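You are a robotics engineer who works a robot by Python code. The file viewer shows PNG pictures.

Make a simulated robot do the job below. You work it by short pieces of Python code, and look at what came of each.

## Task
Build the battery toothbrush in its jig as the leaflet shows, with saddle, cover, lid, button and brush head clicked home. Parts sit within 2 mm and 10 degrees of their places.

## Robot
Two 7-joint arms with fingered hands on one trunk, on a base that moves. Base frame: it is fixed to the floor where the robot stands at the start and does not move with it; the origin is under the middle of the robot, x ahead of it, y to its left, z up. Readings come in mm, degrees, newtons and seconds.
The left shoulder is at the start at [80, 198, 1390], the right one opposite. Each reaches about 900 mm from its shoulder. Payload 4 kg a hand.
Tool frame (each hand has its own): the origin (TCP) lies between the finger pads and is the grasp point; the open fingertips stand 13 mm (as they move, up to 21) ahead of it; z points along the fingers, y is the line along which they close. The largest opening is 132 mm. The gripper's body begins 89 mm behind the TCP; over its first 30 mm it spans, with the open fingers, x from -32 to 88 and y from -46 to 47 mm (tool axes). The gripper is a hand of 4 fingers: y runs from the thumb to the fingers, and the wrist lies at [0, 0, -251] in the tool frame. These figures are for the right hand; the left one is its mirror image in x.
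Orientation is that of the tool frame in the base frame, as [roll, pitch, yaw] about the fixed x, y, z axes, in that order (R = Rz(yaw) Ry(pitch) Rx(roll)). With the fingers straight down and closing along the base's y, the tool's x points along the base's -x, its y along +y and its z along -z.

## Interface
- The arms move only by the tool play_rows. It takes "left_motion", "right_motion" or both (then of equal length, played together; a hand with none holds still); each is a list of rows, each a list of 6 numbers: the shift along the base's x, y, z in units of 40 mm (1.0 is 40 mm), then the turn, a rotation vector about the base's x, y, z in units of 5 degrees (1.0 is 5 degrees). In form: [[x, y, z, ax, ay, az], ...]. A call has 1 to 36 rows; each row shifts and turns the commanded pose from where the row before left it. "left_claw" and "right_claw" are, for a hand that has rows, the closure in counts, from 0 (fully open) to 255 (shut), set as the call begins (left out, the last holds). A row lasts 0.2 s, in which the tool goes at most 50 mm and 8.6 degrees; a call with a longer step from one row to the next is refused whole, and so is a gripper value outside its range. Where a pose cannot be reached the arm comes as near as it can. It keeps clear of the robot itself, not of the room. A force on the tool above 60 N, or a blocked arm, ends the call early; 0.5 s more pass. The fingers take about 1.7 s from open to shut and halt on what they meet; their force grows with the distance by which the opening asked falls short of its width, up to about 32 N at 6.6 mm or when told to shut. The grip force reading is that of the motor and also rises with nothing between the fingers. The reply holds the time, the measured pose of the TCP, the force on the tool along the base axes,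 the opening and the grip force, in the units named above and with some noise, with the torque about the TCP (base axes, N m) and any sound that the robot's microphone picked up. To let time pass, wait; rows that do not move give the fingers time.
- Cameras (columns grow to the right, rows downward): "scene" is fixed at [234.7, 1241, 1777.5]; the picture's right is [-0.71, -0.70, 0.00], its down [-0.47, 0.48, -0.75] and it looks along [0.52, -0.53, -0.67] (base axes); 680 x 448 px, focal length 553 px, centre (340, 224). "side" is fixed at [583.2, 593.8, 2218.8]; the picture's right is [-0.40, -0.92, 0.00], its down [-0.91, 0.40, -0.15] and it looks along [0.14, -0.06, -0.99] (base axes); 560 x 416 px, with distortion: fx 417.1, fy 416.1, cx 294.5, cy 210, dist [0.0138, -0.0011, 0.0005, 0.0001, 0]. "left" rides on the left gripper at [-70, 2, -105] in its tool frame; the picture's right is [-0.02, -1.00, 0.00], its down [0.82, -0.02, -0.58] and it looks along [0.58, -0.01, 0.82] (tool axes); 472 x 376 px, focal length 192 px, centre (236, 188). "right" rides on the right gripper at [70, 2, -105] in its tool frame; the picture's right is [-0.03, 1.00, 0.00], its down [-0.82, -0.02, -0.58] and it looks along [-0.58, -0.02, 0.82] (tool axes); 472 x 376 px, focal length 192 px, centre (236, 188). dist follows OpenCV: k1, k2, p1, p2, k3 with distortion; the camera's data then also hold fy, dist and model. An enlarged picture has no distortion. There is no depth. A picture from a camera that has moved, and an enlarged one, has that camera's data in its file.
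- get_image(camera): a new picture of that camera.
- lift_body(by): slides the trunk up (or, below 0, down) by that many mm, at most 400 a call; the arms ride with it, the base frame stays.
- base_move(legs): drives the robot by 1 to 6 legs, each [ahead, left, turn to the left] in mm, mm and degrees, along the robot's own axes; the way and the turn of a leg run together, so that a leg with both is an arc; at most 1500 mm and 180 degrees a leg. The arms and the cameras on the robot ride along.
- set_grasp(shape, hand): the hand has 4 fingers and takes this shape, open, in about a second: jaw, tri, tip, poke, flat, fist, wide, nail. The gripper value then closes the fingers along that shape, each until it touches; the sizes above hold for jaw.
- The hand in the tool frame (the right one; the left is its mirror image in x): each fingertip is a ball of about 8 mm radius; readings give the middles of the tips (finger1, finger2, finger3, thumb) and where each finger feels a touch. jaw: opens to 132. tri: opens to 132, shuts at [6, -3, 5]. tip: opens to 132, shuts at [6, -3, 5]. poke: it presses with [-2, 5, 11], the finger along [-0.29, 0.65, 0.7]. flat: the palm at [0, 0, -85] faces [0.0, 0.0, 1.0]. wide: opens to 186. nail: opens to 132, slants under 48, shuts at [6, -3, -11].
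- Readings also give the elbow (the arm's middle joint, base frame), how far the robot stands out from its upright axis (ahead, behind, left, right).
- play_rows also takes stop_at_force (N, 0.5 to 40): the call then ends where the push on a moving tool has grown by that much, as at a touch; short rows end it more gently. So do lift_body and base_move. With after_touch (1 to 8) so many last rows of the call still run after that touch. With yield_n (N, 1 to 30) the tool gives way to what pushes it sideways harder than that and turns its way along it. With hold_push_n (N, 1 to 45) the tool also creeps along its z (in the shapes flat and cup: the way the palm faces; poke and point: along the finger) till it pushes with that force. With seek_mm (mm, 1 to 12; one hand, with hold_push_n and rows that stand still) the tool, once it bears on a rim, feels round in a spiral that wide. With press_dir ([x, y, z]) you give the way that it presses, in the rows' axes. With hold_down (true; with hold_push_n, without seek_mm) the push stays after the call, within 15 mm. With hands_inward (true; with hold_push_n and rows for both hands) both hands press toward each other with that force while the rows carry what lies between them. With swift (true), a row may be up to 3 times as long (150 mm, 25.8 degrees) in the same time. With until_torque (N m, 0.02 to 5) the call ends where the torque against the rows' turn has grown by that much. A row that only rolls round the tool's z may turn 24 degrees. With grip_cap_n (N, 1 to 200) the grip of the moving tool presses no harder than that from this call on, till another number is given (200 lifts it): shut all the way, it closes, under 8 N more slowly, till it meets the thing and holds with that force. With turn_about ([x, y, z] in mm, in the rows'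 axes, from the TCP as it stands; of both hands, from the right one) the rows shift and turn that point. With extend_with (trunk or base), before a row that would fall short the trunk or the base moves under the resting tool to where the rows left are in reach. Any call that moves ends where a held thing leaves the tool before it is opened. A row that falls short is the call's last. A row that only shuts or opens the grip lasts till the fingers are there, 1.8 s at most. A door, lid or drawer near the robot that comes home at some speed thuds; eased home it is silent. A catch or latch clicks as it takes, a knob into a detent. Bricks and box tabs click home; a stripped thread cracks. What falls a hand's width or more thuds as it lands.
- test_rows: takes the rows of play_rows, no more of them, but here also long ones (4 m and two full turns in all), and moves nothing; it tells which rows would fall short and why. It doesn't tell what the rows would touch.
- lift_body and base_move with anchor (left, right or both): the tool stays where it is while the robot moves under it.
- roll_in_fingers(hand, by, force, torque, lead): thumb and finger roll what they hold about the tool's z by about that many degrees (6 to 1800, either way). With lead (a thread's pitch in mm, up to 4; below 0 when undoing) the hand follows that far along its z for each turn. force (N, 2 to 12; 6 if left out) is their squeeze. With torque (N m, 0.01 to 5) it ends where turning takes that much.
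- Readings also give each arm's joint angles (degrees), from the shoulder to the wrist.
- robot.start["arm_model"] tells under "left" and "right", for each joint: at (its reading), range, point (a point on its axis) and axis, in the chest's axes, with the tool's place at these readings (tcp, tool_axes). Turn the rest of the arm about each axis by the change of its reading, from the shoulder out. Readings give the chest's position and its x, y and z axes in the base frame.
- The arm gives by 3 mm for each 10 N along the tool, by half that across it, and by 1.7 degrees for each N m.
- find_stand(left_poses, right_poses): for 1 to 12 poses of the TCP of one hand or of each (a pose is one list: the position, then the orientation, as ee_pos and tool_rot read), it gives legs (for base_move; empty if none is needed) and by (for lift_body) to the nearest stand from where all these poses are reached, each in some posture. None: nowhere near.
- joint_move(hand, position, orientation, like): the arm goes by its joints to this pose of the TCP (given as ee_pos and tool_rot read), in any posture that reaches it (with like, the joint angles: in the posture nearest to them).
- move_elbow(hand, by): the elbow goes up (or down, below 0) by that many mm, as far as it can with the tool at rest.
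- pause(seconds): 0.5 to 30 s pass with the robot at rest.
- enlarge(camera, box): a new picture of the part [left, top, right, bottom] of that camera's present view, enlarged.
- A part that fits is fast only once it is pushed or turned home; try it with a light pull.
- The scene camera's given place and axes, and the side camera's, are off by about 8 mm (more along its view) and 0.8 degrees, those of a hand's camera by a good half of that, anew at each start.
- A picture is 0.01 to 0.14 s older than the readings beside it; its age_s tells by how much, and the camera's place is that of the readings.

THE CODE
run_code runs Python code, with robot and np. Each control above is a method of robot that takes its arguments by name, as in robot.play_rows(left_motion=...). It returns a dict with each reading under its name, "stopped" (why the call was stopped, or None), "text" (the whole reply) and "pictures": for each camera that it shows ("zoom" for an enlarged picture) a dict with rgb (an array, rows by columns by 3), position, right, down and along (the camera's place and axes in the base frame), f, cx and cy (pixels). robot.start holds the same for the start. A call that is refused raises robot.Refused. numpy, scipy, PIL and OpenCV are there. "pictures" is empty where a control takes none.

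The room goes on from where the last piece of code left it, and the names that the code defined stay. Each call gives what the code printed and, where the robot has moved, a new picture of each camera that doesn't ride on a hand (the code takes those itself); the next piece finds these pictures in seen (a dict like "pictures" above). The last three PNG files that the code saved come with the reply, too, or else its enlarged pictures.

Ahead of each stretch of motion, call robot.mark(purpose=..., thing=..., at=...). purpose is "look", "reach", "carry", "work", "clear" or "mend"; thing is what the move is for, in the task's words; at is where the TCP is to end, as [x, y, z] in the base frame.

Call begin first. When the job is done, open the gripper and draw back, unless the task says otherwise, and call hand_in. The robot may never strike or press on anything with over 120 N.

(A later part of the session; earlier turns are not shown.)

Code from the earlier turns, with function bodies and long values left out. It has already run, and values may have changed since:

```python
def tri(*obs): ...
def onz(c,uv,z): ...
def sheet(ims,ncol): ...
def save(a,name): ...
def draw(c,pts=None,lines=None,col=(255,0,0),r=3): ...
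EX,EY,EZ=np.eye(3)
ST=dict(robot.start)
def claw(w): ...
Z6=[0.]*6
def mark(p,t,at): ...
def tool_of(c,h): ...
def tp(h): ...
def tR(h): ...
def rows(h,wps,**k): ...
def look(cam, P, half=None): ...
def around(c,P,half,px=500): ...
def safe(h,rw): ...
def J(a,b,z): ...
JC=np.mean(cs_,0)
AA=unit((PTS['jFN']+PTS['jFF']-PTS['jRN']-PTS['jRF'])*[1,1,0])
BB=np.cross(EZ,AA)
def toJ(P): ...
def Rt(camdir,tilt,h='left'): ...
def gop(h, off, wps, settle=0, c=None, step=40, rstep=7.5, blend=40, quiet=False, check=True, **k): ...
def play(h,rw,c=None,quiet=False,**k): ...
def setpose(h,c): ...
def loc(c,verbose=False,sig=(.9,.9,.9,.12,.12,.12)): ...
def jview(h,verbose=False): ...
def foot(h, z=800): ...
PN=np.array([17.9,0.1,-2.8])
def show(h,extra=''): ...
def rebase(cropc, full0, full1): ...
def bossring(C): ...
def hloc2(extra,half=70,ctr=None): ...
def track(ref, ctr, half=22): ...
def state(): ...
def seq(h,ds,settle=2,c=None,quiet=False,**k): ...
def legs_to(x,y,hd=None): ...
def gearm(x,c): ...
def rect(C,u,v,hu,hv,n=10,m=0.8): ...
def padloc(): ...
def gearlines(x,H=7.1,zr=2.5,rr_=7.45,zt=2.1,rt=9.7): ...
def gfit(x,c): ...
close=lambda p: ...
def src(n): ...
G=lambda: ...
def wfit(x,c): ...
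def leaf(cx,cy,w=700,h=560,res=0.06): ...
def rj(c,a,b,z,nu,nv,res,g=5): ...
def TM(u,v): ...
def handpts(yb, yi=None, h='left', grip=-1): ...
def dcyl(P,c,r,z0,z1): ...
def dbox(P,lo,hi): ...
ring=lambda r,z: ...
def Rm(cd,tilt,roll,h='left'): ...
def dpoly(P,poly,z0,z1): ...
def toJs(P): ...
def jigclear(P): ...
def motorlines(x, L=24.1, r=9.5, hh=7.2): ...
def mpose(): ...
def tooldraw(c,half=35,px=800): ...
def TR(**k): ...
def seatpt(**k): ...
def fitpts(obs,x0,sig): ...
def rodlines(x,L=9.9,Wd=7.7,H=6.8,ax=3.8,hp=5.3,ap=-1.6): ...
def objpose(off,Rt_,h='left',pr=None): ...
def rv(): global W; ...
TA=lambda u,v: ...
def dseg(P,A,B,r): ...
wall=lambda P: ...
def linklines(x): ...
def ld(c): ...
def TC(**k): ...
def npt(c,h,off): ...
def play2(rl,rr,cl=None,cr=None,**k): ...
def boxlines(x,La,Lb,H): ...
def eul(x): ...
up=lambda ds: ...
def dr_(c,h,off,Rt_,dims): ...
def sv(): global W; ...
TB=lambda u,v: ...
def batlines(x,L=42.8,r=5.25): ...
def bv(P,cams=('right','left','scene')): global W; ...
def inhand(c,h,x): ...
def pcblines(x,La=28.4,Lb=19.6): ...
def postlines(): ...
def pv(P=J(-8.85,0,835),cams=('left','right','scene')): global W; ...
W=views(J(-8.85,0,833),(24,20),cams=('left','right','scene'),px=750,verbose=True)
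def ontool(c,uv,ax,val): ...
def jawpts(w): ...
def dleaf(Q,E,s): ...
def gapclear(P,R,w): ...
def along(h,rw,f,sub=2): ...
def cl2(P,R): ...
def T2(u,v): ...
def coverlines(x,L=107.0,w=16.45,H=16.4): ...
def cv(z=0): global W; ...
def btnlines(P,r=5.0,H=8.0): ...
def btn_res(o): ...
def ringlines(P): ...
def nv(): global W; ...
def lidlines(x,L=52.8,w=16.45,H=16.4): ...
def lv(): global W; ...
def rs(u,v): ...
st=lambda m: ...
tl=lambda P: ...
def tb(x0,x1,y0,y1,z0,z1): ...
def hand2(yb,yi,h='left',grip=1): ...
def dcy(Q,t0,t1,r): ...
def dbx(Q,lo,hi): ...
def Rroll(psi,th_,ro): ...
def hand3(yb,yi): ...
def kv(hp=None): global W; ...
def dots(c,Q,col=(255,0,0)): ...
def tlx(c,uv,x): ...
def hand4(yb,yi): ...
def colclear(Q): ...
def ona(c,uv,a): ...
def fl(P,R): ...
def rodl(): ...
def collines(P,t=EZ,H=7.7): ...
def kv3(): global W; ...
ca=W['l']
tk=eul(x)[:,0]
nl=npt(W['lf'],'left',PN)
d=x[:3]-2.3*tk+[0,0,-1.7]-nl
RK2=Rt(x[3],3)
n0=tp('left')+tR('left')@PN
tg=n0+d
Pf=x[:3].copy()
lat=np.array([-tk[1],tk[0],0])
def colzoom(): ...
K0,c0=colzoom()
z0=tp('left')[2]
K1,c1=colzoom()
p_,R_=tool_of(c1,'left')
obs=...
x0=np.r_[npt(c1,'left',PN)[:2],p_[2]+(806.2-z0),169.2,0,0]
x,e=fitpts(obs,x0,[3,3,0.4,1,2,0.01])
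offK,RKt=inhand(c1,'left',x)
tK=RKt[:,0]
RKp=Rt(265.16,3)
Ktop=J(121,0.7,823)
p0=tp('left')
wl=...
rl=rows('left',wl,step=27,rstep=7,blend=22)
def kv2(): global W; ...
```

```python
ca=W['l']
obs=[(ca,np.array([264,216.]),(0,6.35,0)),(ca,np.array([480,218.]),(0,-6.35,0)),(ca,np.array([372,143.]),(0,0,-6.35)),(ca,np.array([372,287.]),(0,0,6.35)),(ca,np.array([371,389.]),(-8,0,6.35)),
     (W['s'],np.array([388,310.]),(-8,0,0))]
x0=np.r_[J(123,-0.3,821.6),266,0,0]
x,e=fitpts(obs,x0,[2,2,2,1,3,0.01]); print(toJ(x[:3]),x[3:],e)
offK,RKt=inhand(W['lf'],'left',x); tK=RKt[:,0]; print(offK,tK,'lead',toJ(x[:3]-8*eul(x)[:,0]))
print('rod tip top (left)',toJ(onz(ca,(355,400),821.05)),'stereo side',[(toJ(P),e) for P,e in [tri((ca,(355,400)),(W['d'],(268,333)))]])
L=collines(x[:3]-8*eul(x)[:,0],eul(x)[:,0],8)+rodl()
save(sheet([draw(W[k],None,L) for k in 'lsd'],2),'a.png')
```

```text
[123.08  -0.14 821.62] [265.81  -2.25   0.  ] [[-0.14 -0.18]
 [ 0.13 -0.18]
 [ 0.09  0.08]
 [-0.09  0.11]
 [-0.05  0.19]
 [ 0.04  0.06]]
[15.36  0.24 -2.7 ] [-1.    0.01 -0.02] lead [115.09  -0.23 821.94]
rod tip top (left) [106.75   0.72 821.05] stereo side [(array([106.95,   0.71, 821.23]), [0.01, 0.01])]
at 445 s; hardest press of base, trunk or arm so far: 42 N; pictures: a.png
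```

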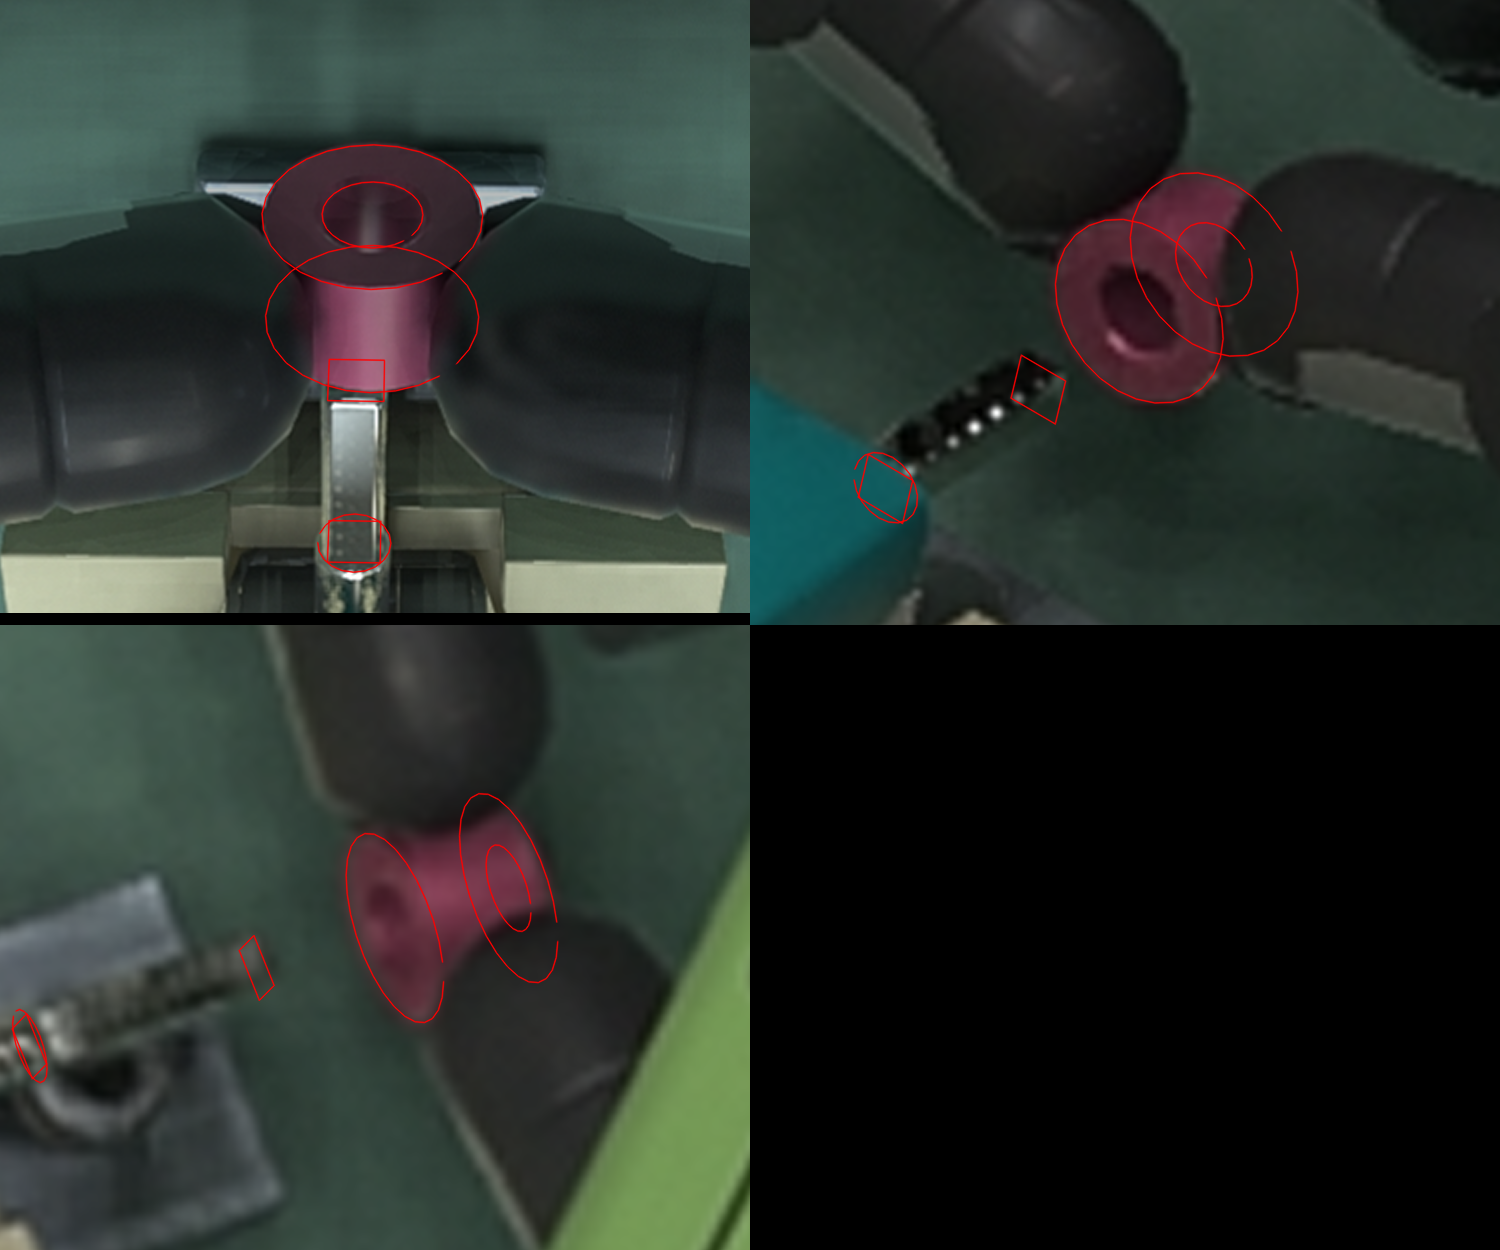

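```python
import inspect, time
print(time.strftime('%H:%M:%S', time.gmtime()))
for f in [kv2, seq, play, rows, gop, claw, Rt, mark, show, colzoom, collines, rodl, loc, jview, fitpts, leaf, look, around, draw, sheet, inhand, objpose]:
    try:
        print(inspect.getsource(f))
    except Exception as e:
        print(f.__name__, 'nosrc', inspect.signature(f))
show()
```

```text
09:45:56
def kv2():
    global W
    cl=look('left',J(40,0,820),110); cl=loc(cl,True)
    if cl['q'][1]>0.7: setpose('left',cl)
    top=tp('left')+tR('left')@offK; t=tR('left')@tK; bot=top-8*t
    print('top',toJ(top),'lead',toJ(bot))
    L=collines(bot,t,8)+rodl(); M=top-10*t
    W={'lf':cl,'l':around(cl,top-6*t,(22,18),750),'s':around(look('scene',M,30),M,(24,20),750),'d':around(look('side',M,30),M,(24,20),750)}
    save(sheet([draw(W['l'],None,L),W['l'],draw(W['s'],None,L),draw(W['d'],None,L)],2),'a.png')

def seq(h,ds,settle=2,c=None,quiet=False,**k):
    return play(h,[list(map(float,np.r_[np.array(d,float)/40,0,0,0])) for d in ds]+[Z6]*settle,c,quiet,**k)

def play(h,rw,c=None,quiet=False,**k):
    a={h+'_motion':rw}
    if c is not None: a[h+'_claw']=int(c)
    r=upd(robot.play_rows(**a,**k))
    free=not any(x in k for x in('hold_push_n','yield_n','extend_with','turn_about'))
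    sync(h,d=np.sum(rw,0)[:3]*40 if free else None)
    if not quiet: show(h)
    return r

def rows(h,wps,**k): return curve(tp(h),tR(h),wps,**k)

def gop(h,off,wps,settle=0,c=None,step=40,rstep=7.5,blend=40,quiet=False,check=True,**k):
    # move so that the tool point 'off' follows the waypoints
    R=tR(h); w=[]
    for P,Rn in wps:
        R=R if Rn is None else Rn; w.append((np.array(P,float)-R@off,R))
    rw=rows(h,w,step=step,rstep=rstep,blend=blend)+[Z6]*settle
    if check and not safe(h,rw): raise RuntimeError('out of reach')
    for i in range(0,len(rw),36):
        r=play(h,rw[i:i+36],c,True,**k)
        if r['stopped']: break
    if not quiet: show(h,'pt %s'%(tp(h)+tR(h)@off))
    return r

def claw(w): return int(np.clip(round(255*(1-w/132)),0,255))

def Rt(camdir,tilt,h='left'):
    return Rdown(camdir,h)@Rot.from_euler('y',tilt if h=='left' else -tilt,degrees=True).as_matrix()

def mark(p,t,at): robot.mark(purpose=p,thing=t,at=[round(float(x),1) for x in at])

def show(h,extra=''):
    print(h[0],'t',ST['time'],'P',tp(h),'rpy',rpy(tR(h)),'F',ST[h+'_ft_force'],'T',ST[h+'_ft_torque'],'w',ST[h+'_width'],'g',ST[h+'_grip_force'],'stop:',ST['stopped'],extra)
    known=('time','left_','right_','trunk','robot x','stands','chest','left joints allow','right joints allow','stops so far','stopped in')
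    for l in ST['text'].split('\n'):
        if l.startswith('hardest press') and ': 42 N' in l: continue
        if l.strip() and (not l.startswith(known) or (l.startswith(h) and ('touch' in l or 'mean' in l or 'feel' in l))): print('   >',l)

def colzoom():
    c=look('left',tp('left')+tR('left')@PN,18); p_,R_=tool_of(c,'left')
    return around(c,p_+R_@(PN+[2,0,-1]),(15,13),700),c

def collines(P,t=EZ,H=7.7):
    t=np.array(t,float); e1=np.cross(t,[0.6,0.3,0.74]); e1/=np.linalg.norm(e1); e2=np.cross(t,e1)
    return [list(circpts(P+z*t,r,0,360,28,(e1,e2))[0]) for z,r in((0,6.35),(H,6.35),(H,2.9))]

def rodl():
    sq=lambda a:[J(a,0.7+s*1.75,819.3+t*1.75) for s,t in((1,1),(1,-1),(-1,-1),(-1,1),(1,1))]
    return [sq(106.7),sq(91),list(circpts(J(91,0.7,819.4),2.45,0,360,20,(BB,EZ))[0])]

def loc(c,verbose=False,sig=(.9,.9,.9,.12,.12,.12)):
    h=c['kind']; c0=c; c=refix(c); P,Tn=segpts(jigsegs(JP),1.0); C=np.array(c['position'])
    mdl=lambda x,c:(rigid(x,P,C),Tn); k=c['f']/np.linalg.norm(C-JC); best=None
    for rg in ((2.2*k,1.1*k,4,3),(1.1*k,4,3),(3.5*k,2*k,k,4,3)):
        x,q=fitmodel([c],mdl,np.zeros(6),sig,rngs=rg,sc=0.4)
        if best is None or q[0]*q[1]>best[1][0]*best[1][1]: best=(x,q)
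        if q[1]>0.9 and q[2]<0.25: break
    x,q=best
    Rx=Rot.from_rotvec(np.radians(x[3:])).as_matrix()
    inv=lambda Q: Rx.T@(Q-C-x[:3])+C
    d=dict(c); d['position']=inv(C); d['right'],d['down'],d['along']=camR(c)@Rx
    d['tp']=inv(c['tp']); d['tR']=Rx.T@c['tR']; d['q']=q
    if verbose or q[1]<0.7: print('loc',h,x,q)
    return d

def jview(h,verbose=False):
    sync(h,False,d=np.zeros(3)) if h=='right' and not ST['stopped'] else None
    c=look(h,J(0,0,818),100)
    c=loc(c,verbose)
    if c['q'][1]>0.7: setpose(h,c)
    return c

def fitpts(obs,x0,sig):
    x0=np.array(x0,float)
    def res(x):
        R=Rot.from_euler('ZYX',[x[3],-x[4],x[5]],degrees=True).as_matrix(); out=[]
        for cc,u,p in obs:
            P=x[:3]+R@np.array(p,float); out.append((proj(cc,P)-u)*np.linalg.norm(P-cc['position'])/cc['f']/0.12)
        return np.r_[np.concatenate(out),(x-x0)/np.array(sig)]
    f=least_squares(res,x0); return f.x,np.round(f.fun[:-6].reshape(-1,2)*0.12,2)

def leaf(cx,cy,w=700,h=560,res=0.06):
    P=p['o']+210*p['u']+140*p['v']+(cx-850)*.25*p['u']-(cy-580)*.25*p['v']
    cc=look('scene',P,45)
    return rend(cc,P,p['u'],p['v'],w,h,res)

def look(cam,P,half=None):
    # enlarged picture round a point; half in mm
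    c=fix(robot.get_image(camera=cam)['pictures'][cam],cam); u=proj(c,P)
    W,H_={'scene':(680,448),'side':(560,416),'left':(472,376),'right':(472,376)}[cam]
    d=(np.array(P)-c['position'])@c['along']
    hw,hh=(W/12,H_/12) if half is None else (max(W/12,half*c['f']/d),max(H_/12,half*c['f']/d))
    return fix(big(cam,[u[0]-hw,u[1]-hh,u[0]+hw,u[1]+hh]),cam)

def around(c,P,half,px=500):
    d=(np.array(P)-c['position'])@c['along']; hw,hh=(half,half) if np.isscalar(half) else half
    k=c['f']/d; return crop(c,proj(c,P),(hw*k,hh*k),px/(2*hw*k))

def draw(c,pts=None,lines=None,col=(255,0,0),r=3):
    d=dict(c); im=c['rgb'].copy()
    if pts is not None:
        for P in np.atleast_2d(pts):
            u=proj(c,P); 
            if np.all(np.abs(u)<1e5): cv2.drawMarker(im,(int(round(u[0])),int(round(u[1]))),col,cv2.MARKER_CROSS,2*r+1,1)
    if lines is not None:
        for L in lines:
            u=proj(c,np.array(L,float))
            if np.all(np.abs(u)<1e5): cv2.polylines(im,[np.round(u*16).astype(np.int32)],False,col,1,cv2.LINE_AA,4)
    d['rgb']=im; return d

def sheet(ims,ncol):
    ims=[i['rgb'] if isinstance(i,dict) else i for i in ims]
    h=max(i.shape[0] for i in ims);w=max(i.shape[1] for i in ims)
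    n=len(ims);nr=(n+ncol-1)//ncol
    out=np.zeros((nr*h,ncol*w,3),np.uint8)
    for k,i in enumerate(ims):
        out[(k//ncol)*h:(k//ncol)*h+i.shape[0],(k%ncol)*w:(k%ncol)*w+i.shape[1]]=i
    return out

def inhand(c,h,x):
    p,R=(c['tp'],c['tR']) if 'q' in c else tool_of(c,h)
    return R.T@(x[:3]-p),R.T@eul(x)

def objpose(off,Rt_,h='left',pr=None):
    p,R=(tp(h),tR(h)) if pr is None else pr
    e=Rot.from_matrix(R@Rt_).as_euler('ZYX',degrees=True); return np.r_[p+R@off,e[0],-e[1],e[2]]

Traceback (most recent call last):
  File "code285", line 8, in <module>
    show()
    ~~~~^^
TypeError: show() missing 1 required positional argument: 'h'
at 445 s; hardest press of base, trunk or arm so far: 42 N; pictures: none, as the robot has not moved
```

```python
show('left'); kv2()
save(sheet([leaf(560,1020,900,560),leaf(950,1000,900,560),leaf(1400,1000,900,560),leaf(200,1020,900,560)],2),'b.png')
```

```text
l t 445.0 P [783.22  40.28 818.05] rpy [-179.76   -3.3    85.27] F [-0.8, 0.4, -0.1] T [-0.04, 0.0, 0.02] w 1.7 g 6.1 stop: None 
   > left_mean force: [0.08, -0.2, -0.36]
   > left_touch: [-, [18.9, 5.9, -4.5], [18.5, -5.7, -4.2], -]
loc left [ 0.11  0.14  0.1  -0.08  0.02  0.06] (292, 0.95, 0.2)
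top [123.09  -0.14 821.63] lead [115.1   -0.23 821.94]
at 445 s; hardest press of base, trunk or arm so far: 42 N; pictures: a.png, b.png
```

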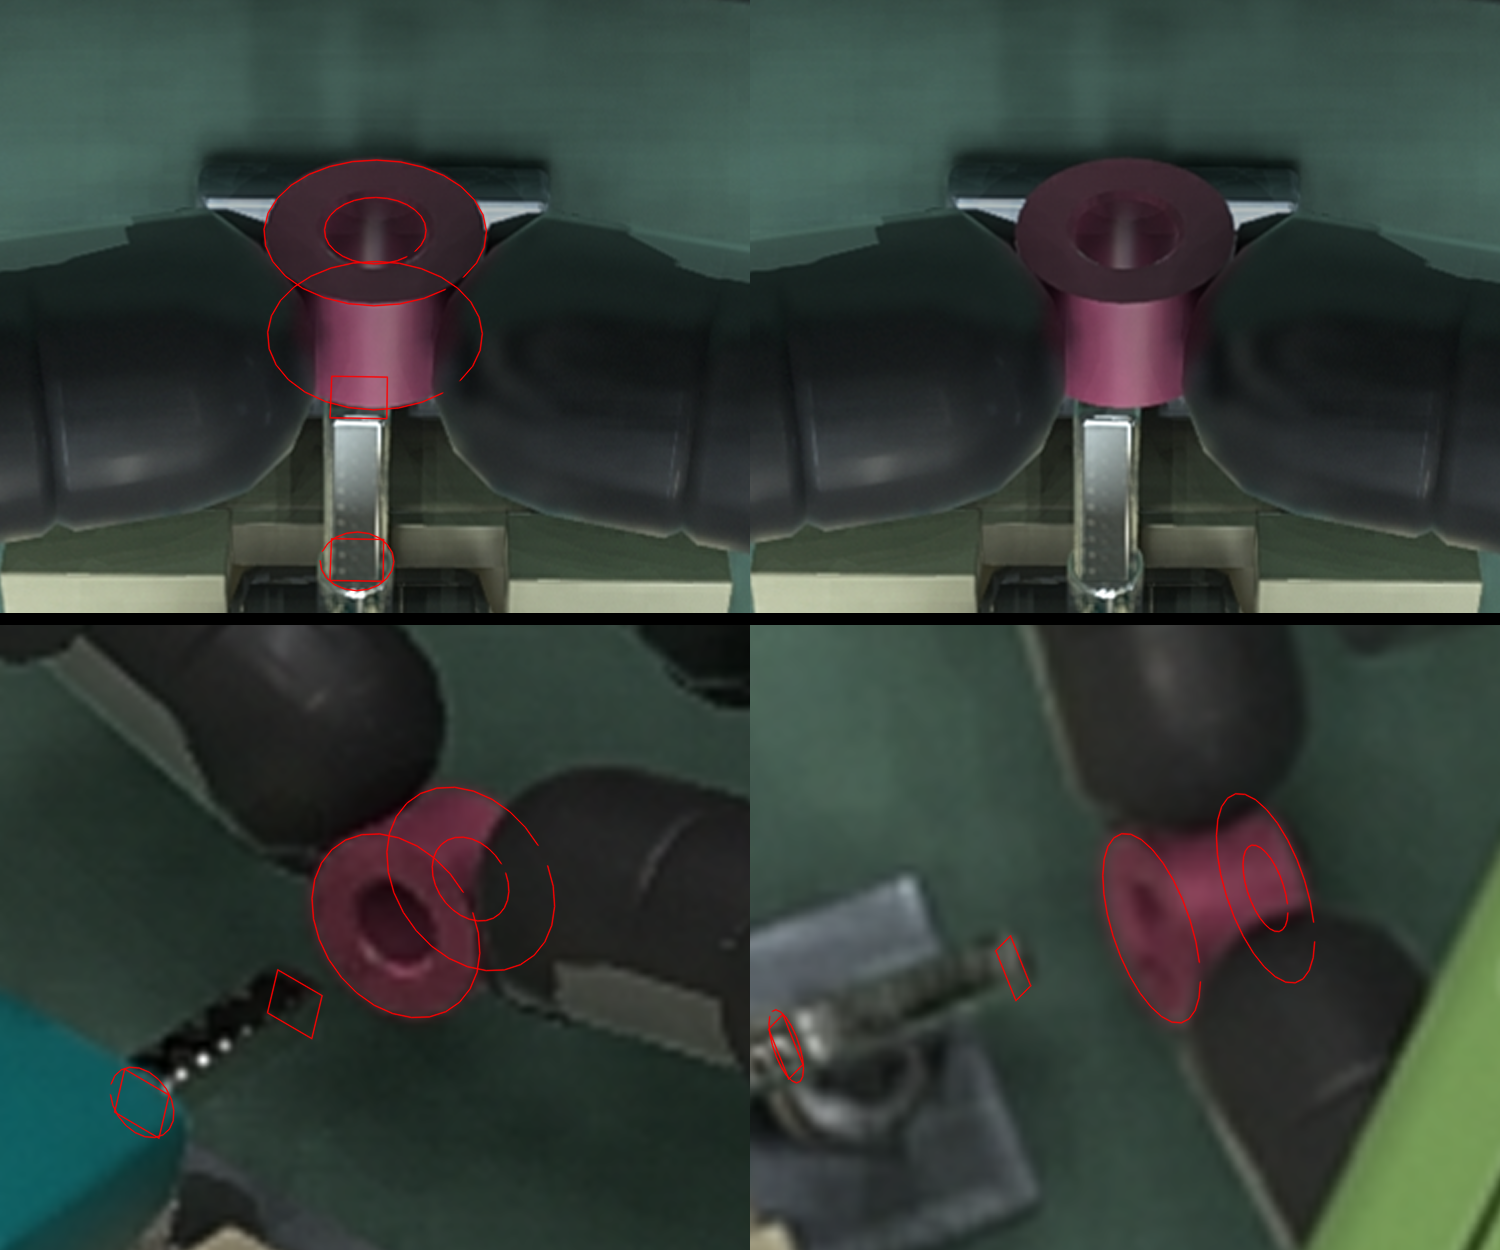

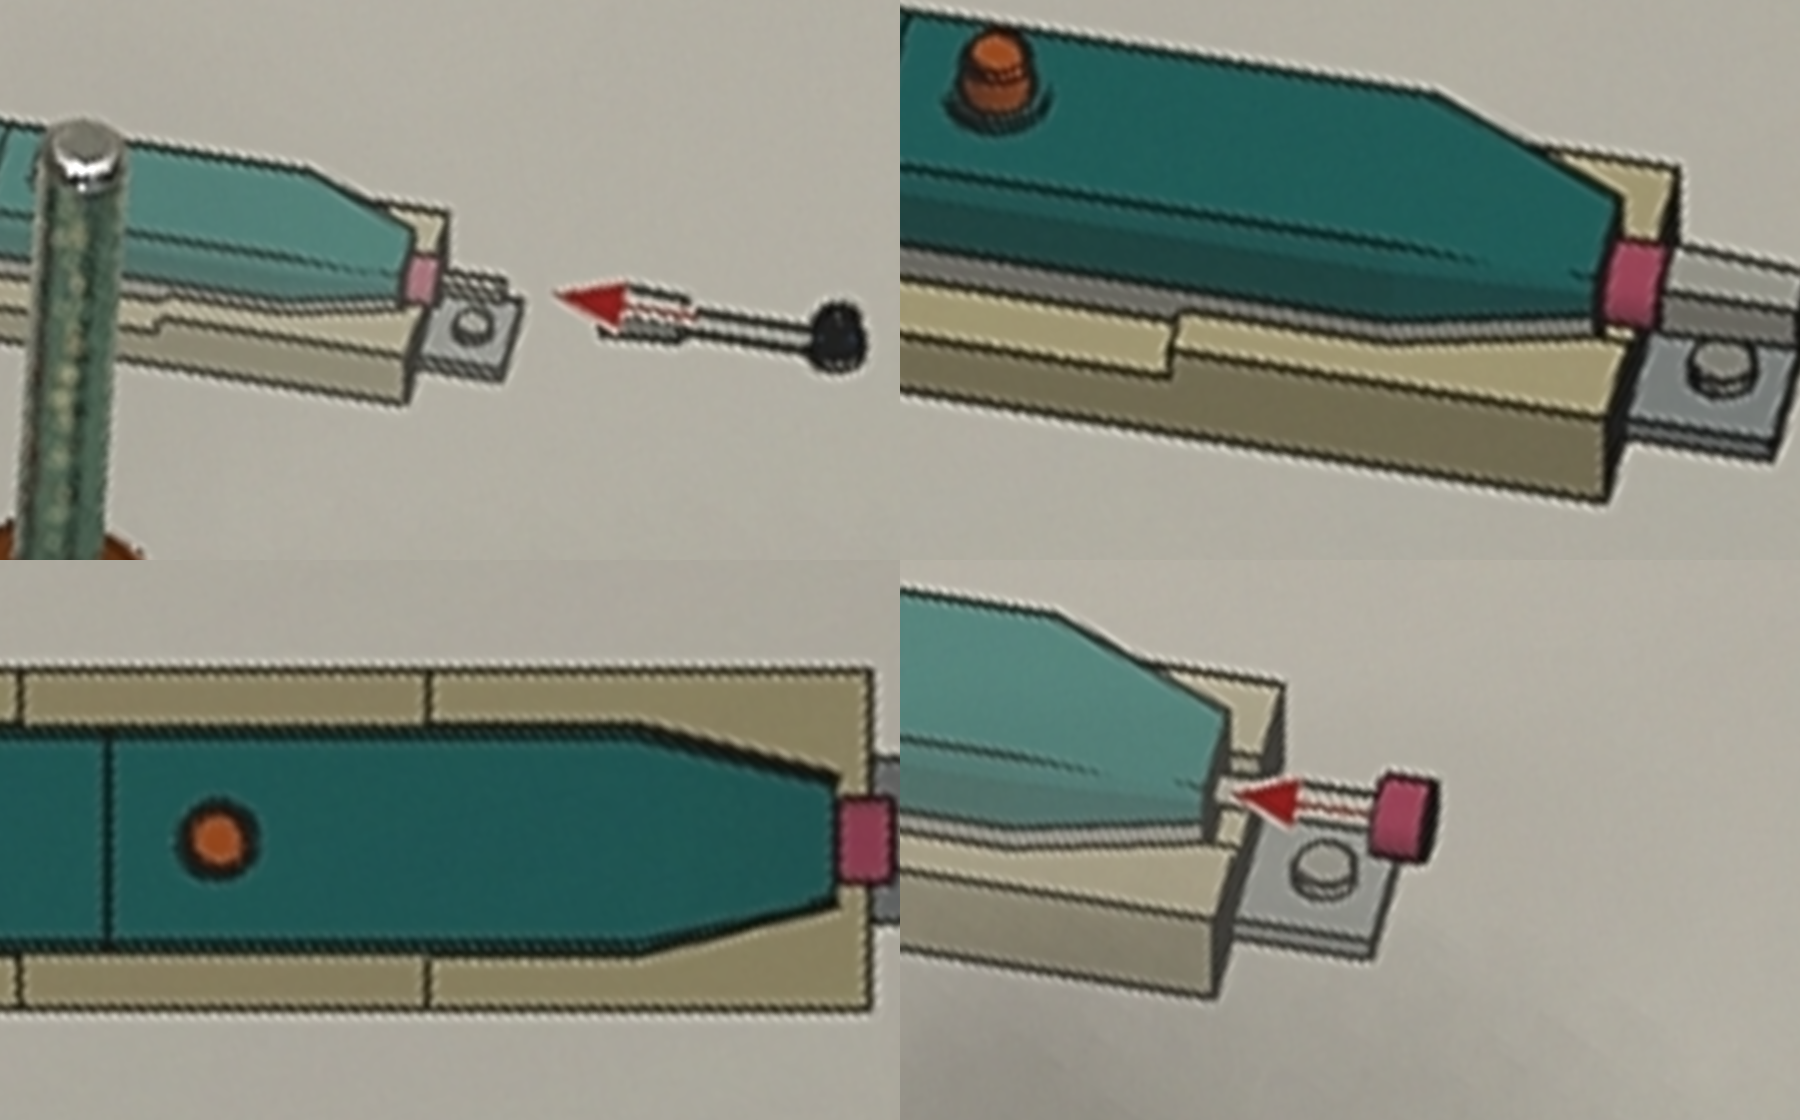

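```python
d=-6*AA+0.8*BB-2.2*EZ
seq('left',[d*0.5,d*0.5],settle=2)
kv2()
```

```text
l t 445.9 P [784.64  46.55 815.81] rpy [-179.87   -3.14   85.35] F [0.3, 0.3, 0.0] T [0.03, -0.03, -0.01] w 1.7 g 5.8 stop: None 
   > left_mean force: [0.27, 0.32, -0.48]
   > left_touch: [-, [18.7, 5.6, -4.0], [18.6, -6.1, -4.2], -]
loc left [-0.73  0.37  0.05 -0.13 -0.2   0.05] (286, 0.94, 0.19)
top [116.82   1.2  819.47] lead [108.83   1.11 819.78]
at 446 s; hardest press of base, trunk or arm so far: 42 N; pictures: scene, side, a.png
```

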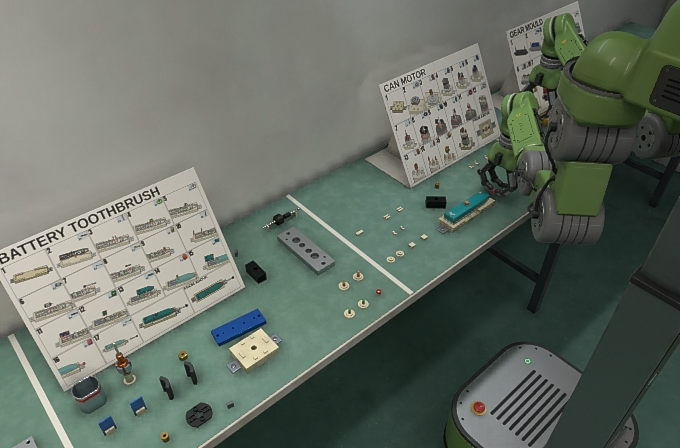

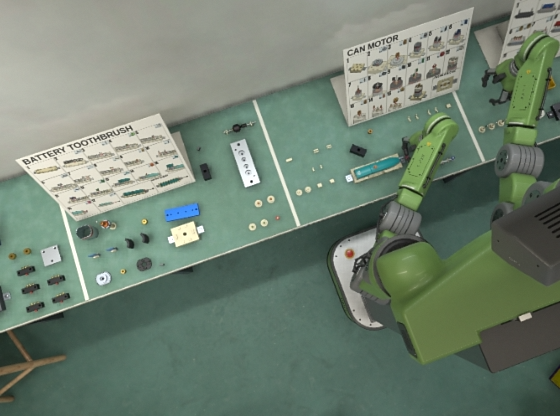

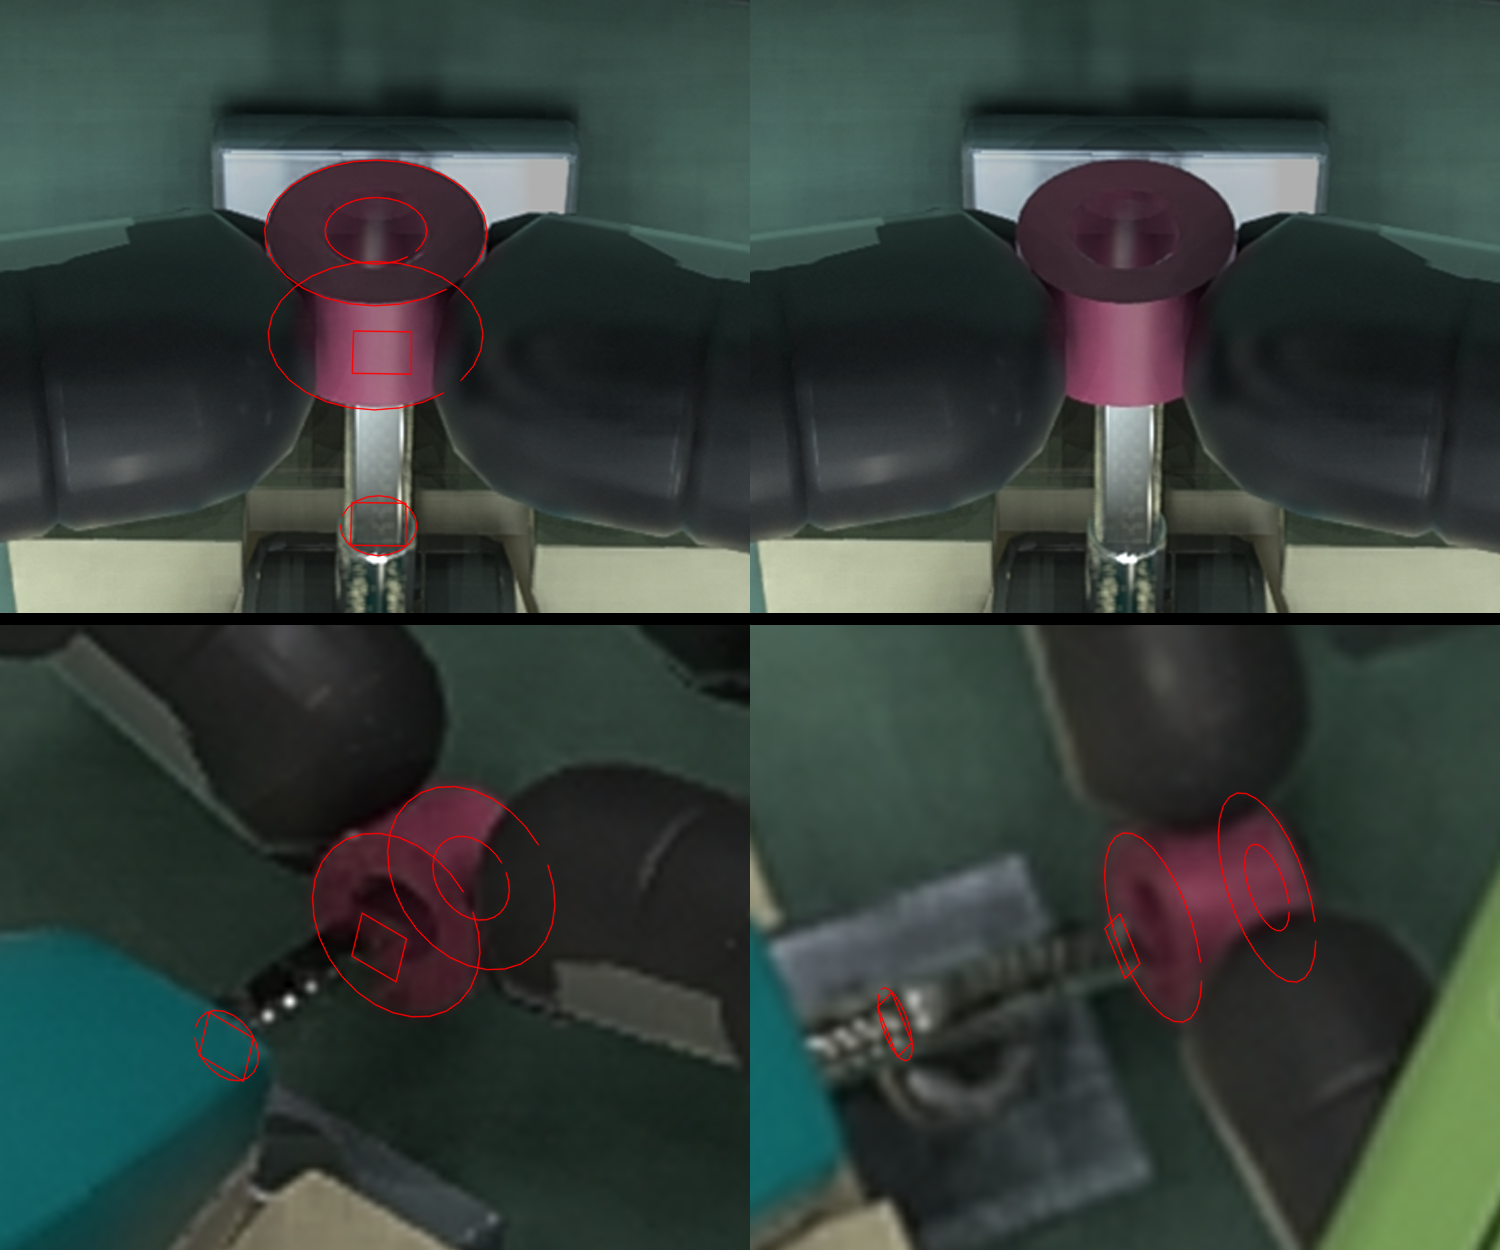

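```python
mark('carry','collar',tp('left')-26.8*AA-0.3*BB-0.3*EZ)
r=seq('left',[-1.5*AA-0.25*BB-0.28*EZ,-2.5*AA,-4*AA,-4*AA,-3*AA],settle=1,stop_at_force=2.5)
kv2()
```

```text
l t 447.3 P [786.24  61.47 815.87] rpy [-179.87   -3.06   85.3 ] F [-0.6, -0.2, -0.5] T [-0.03, -0.01, 0.03] w 1.7 g 6.1 stop: None 
   > left_touch: [-, [19.5, 5.8, -3.8], [18.8, -6.1, -4.0], -]
loc left [ 0.54  0.57 -0.19 -0.16 -0.02  0.05] (244, 0.91, 0.16)
top [102.05   0.59 819.82] lead [ 94.05   0.5  820.12]
at 447 s; hardest press of base, trunk or arm so far: 42 N; pictures: scene, side, a.png
```

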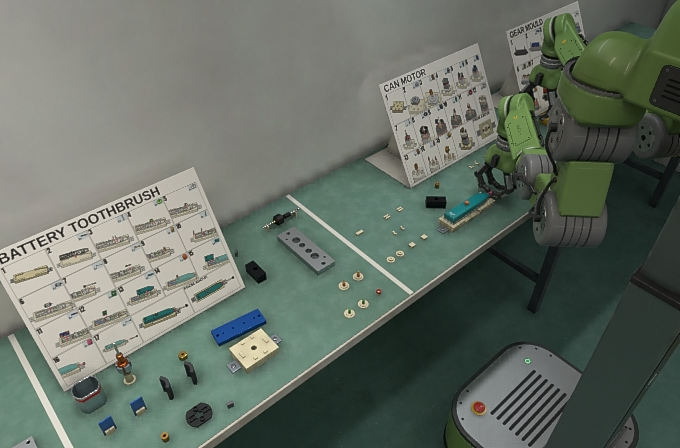

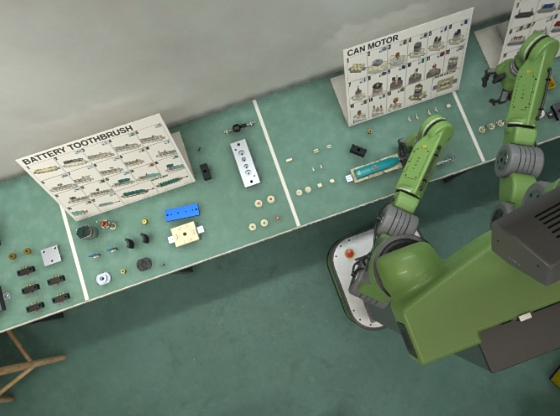

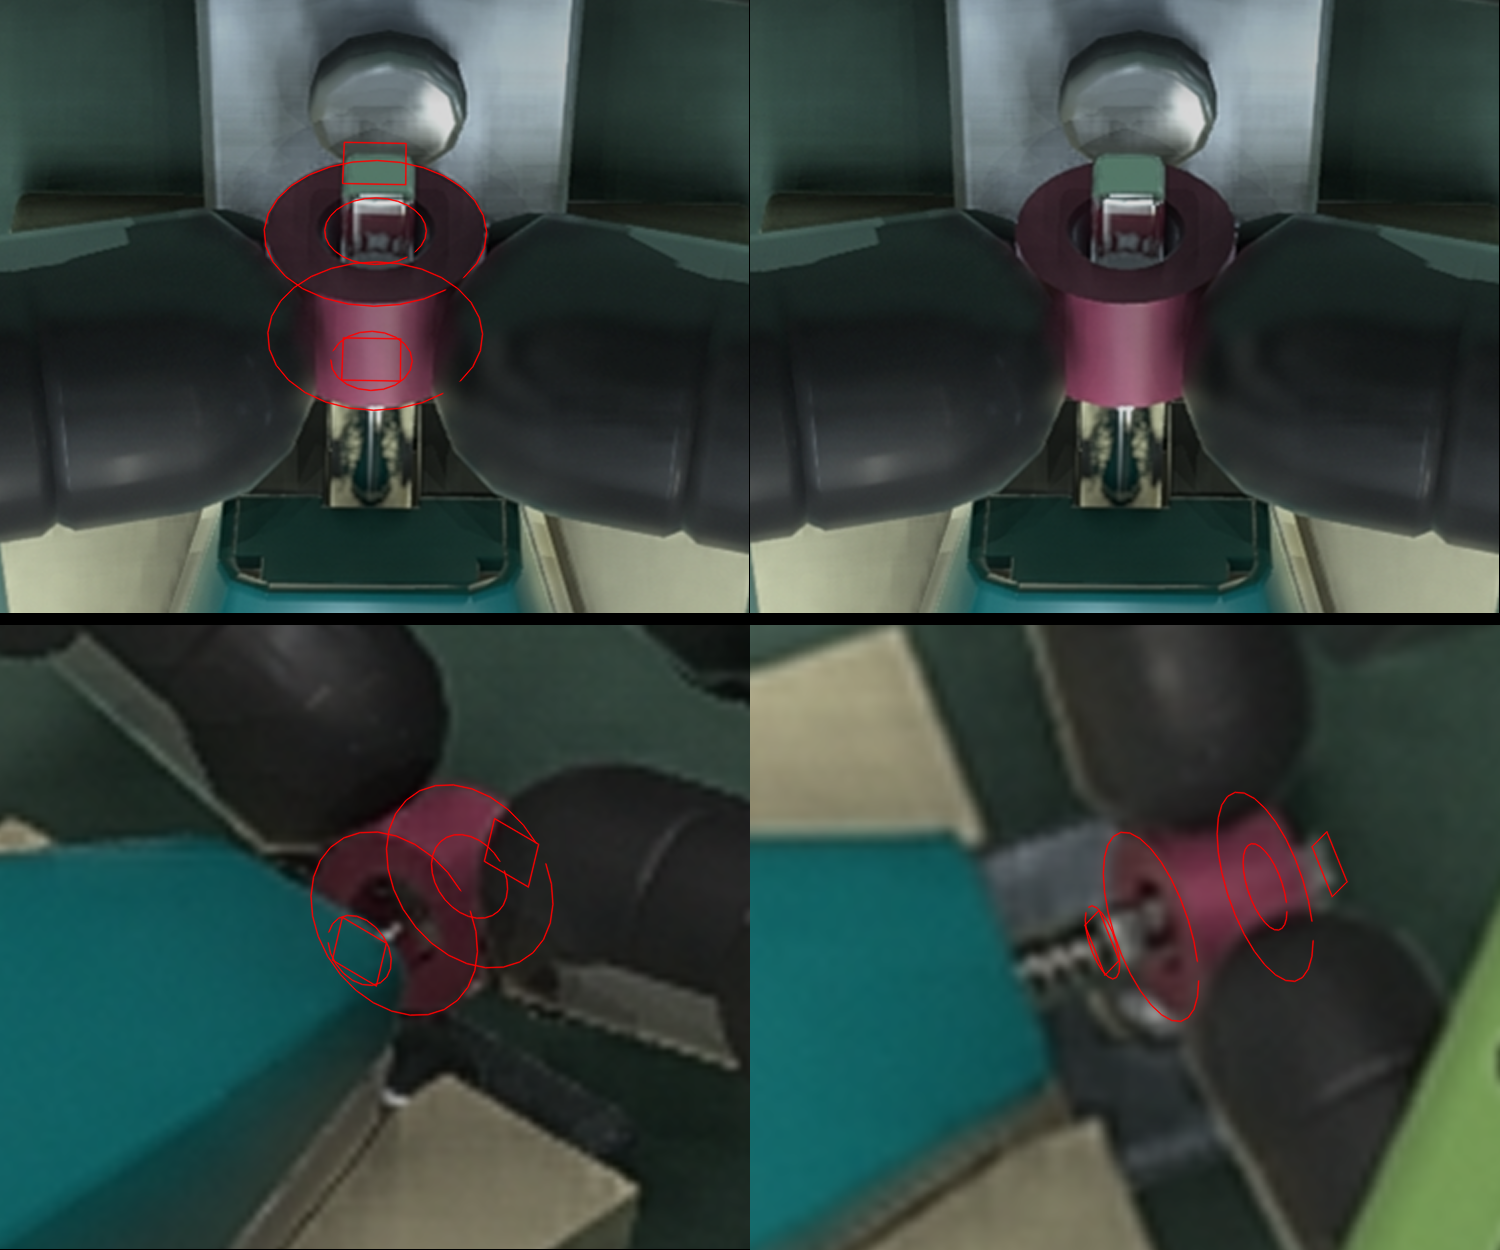

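```python
r=seq('left',[-3*AA-0.1*EZ,-3*AA,-2.5*AA,-1.5*AA,-1.2*AA,-1.0*AA,-0.6*AA],settle=1,stop_at_force=2.5)
kv2()
```

```text
l t 449.3 P [787.71  73.14 816.08] rpy [-179.82   -3.24   85.32] F [0.9, -1.5, -0.7] T [-0.03, 0.0, 0.02] w 1.7 g 5.7 stop: stopped in row 7 (left hand): the force on the tool changed by as much as was asked; the commanded pose now lies on the row's line, as far along as the tool got 
   > left_touch: [-, [20.5, 6.9, -3.8], [19.7, -5.8, -4.9], -]
loc left [ 0.21 -1.06  0.17 -0.07  0.    0.03] (188, 0.94, 0.11)
top [ 88.81   1.28 819.58] lead [ 80.82   1.19 819.89]
at 449 s; hardest press of base, trunk or arm so far: 42 N; pictures: scene, side, a.png
```

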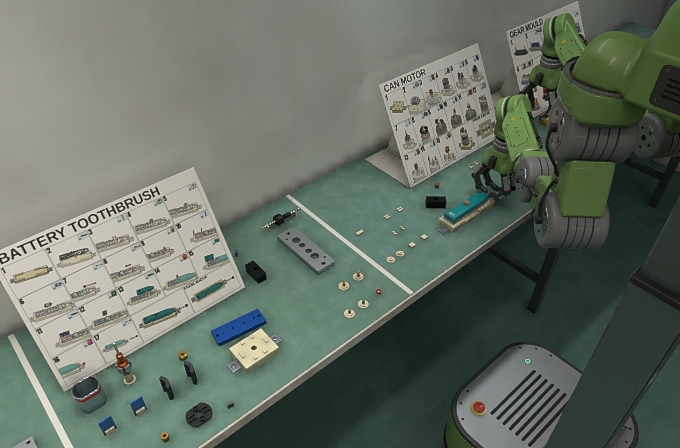

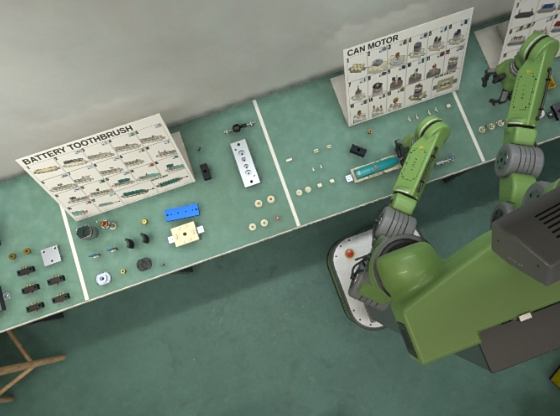

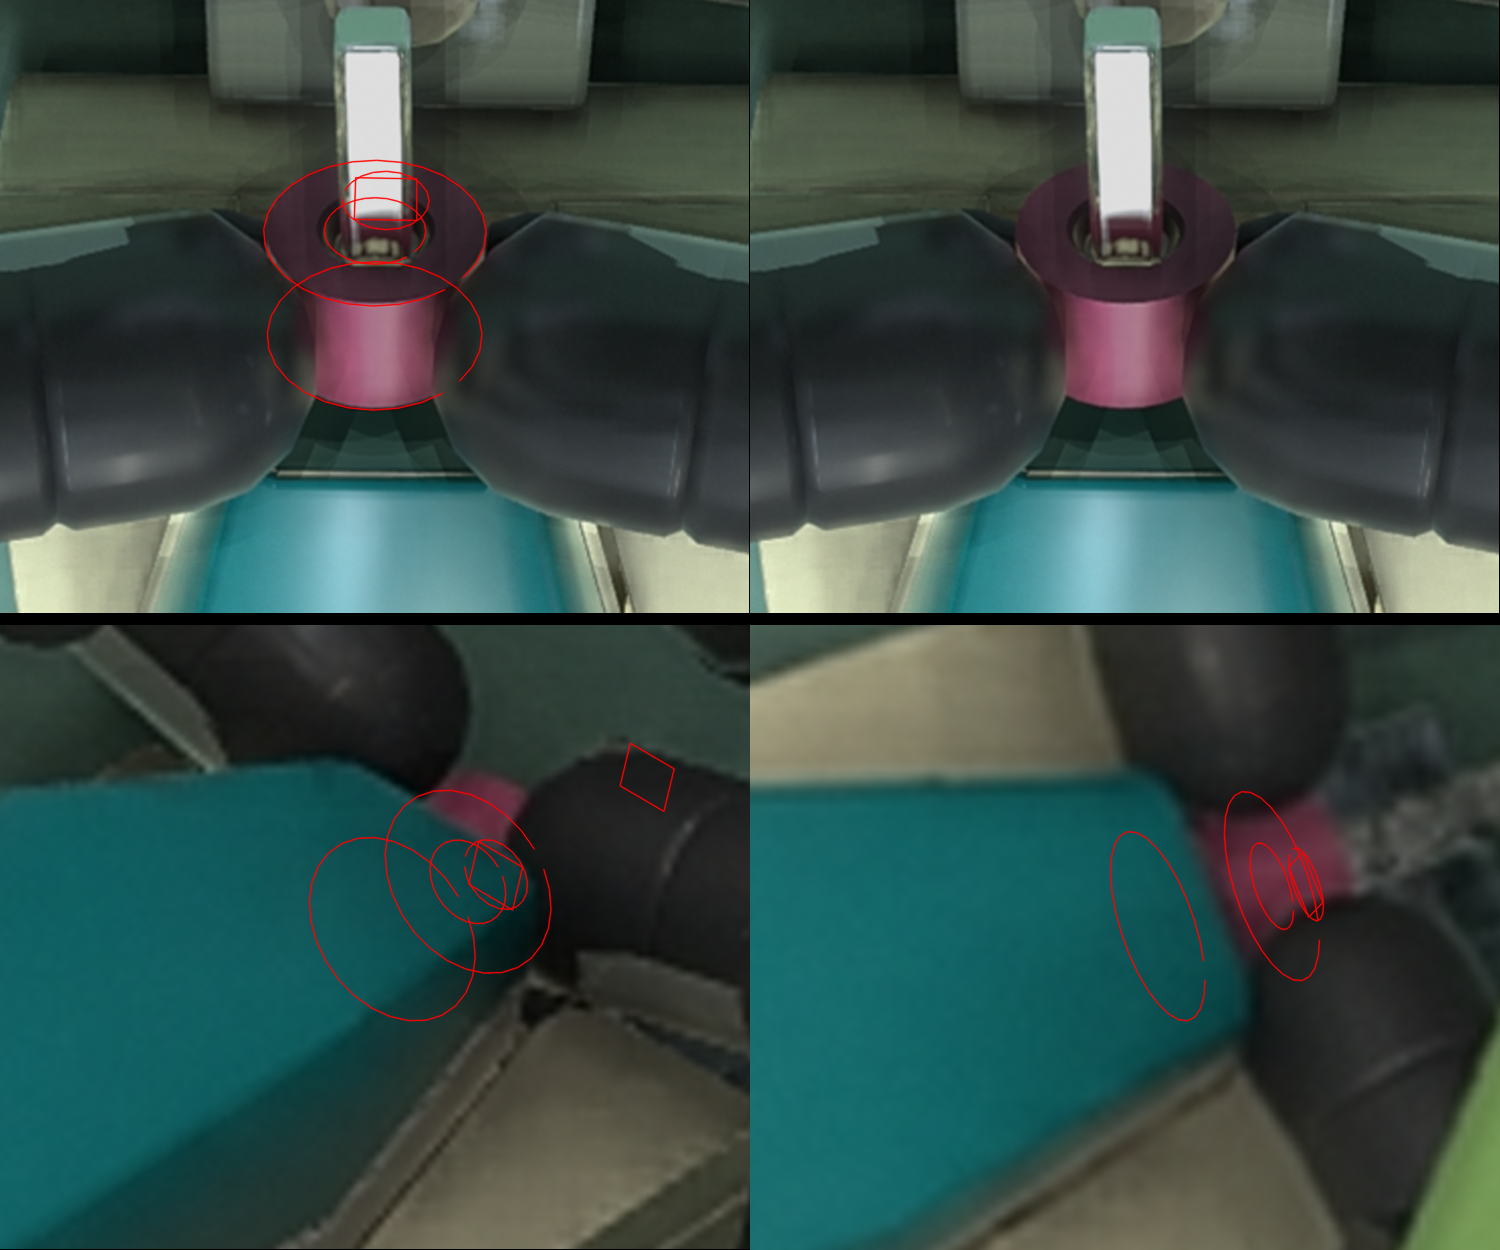

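```python
cl=W['lf']; top=tp('left')+tR('left')@offK
cz,c=colzoom()
p_,R_=tool_of(c,'left')
z1=around(c,p_+R_@(offK+[4,0,-3]),(11,14),900)
sd=around(look('side',J(86,0,822),30),J(86,0,822),(18,20),900)
save(sheet([z1,sd],2),'a.png')
print(ST['text'])
```

```text
time: 449.3
left_ee_pos: [787.2, 72.7, 817.1]
left_tool_rot: [-179.7, -3.3, 85.4]
left_ft_force: [0.9, -1.5, -0.7]
left_ft_torque: [-0.03, 0.0, 0.02]
left_width: 1.7
left_grip_force: 5.7
left_shape: nail
left_fingertips: [[-18.2, 4.6, -12.2], [17.1, 10.3, -11.3], [18.4, -11.1, -10.7], [-18.1, -6.5, -12.2]]
left_touch: [-, [20.5, 6.9, -3.8], [19.7, -5.8, -4.9], -]
left_joint angles: [-44.2, -15.8, 81.9, 27.1, 37.2, -117.4, 83.1]
left_elbow: [582.7, 288.8, 1090.0]
right_ee_pos: [859.3, -265.2, 909.4]
right_tool_rot: [-179.9, 0.0, -94.8]
right_ft_force: [0.8, -0.5, -0.6]
right_ft_torque: [0.03, -0.02, 0.05]
right_width: 44.1
right_grip_force: 0.0
right_shape: jaw
right_fingertips: [[17.8, 30.8, 6.3], [-17.9, 29.0, 5.1], [-17.7, -29.6, 4.7], [18.6, -29.6, 4.5]]
right_joint angles: [28.7, -4.2, 77.2, 35.2, 127.3, 138.4, -80.9]
right_elbow: [604.6, -96.5, 1102.6]
left joints allow a turn about the tool's z of: [270.0, -90.0]
trunk travel left (down, up): [-693.0, 147.0]
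robot x, y, heading: [404.9, 193.3, -4.0]
stands out: [553.0, 275.0, 310.0, 515.0]
chest position: [407.6, 187.9, 1283.1]
chest axes: [[0.9972, -0.0747, -0.0019], [0.0747, 0.9972, 0.0015], [0.0018, -0.0016, 1.0]]
hardest press of base, trunk or arm so far: 42 N
stops so far: 1
stopped in row 7 (left hand): the force on the tool changed by as much as was asked; the commanded pose now lies on the row's line, as far along as the tool got
at 449 s; hardest press of base, trunk or arm so far: 42 N; pictures: a.png
```

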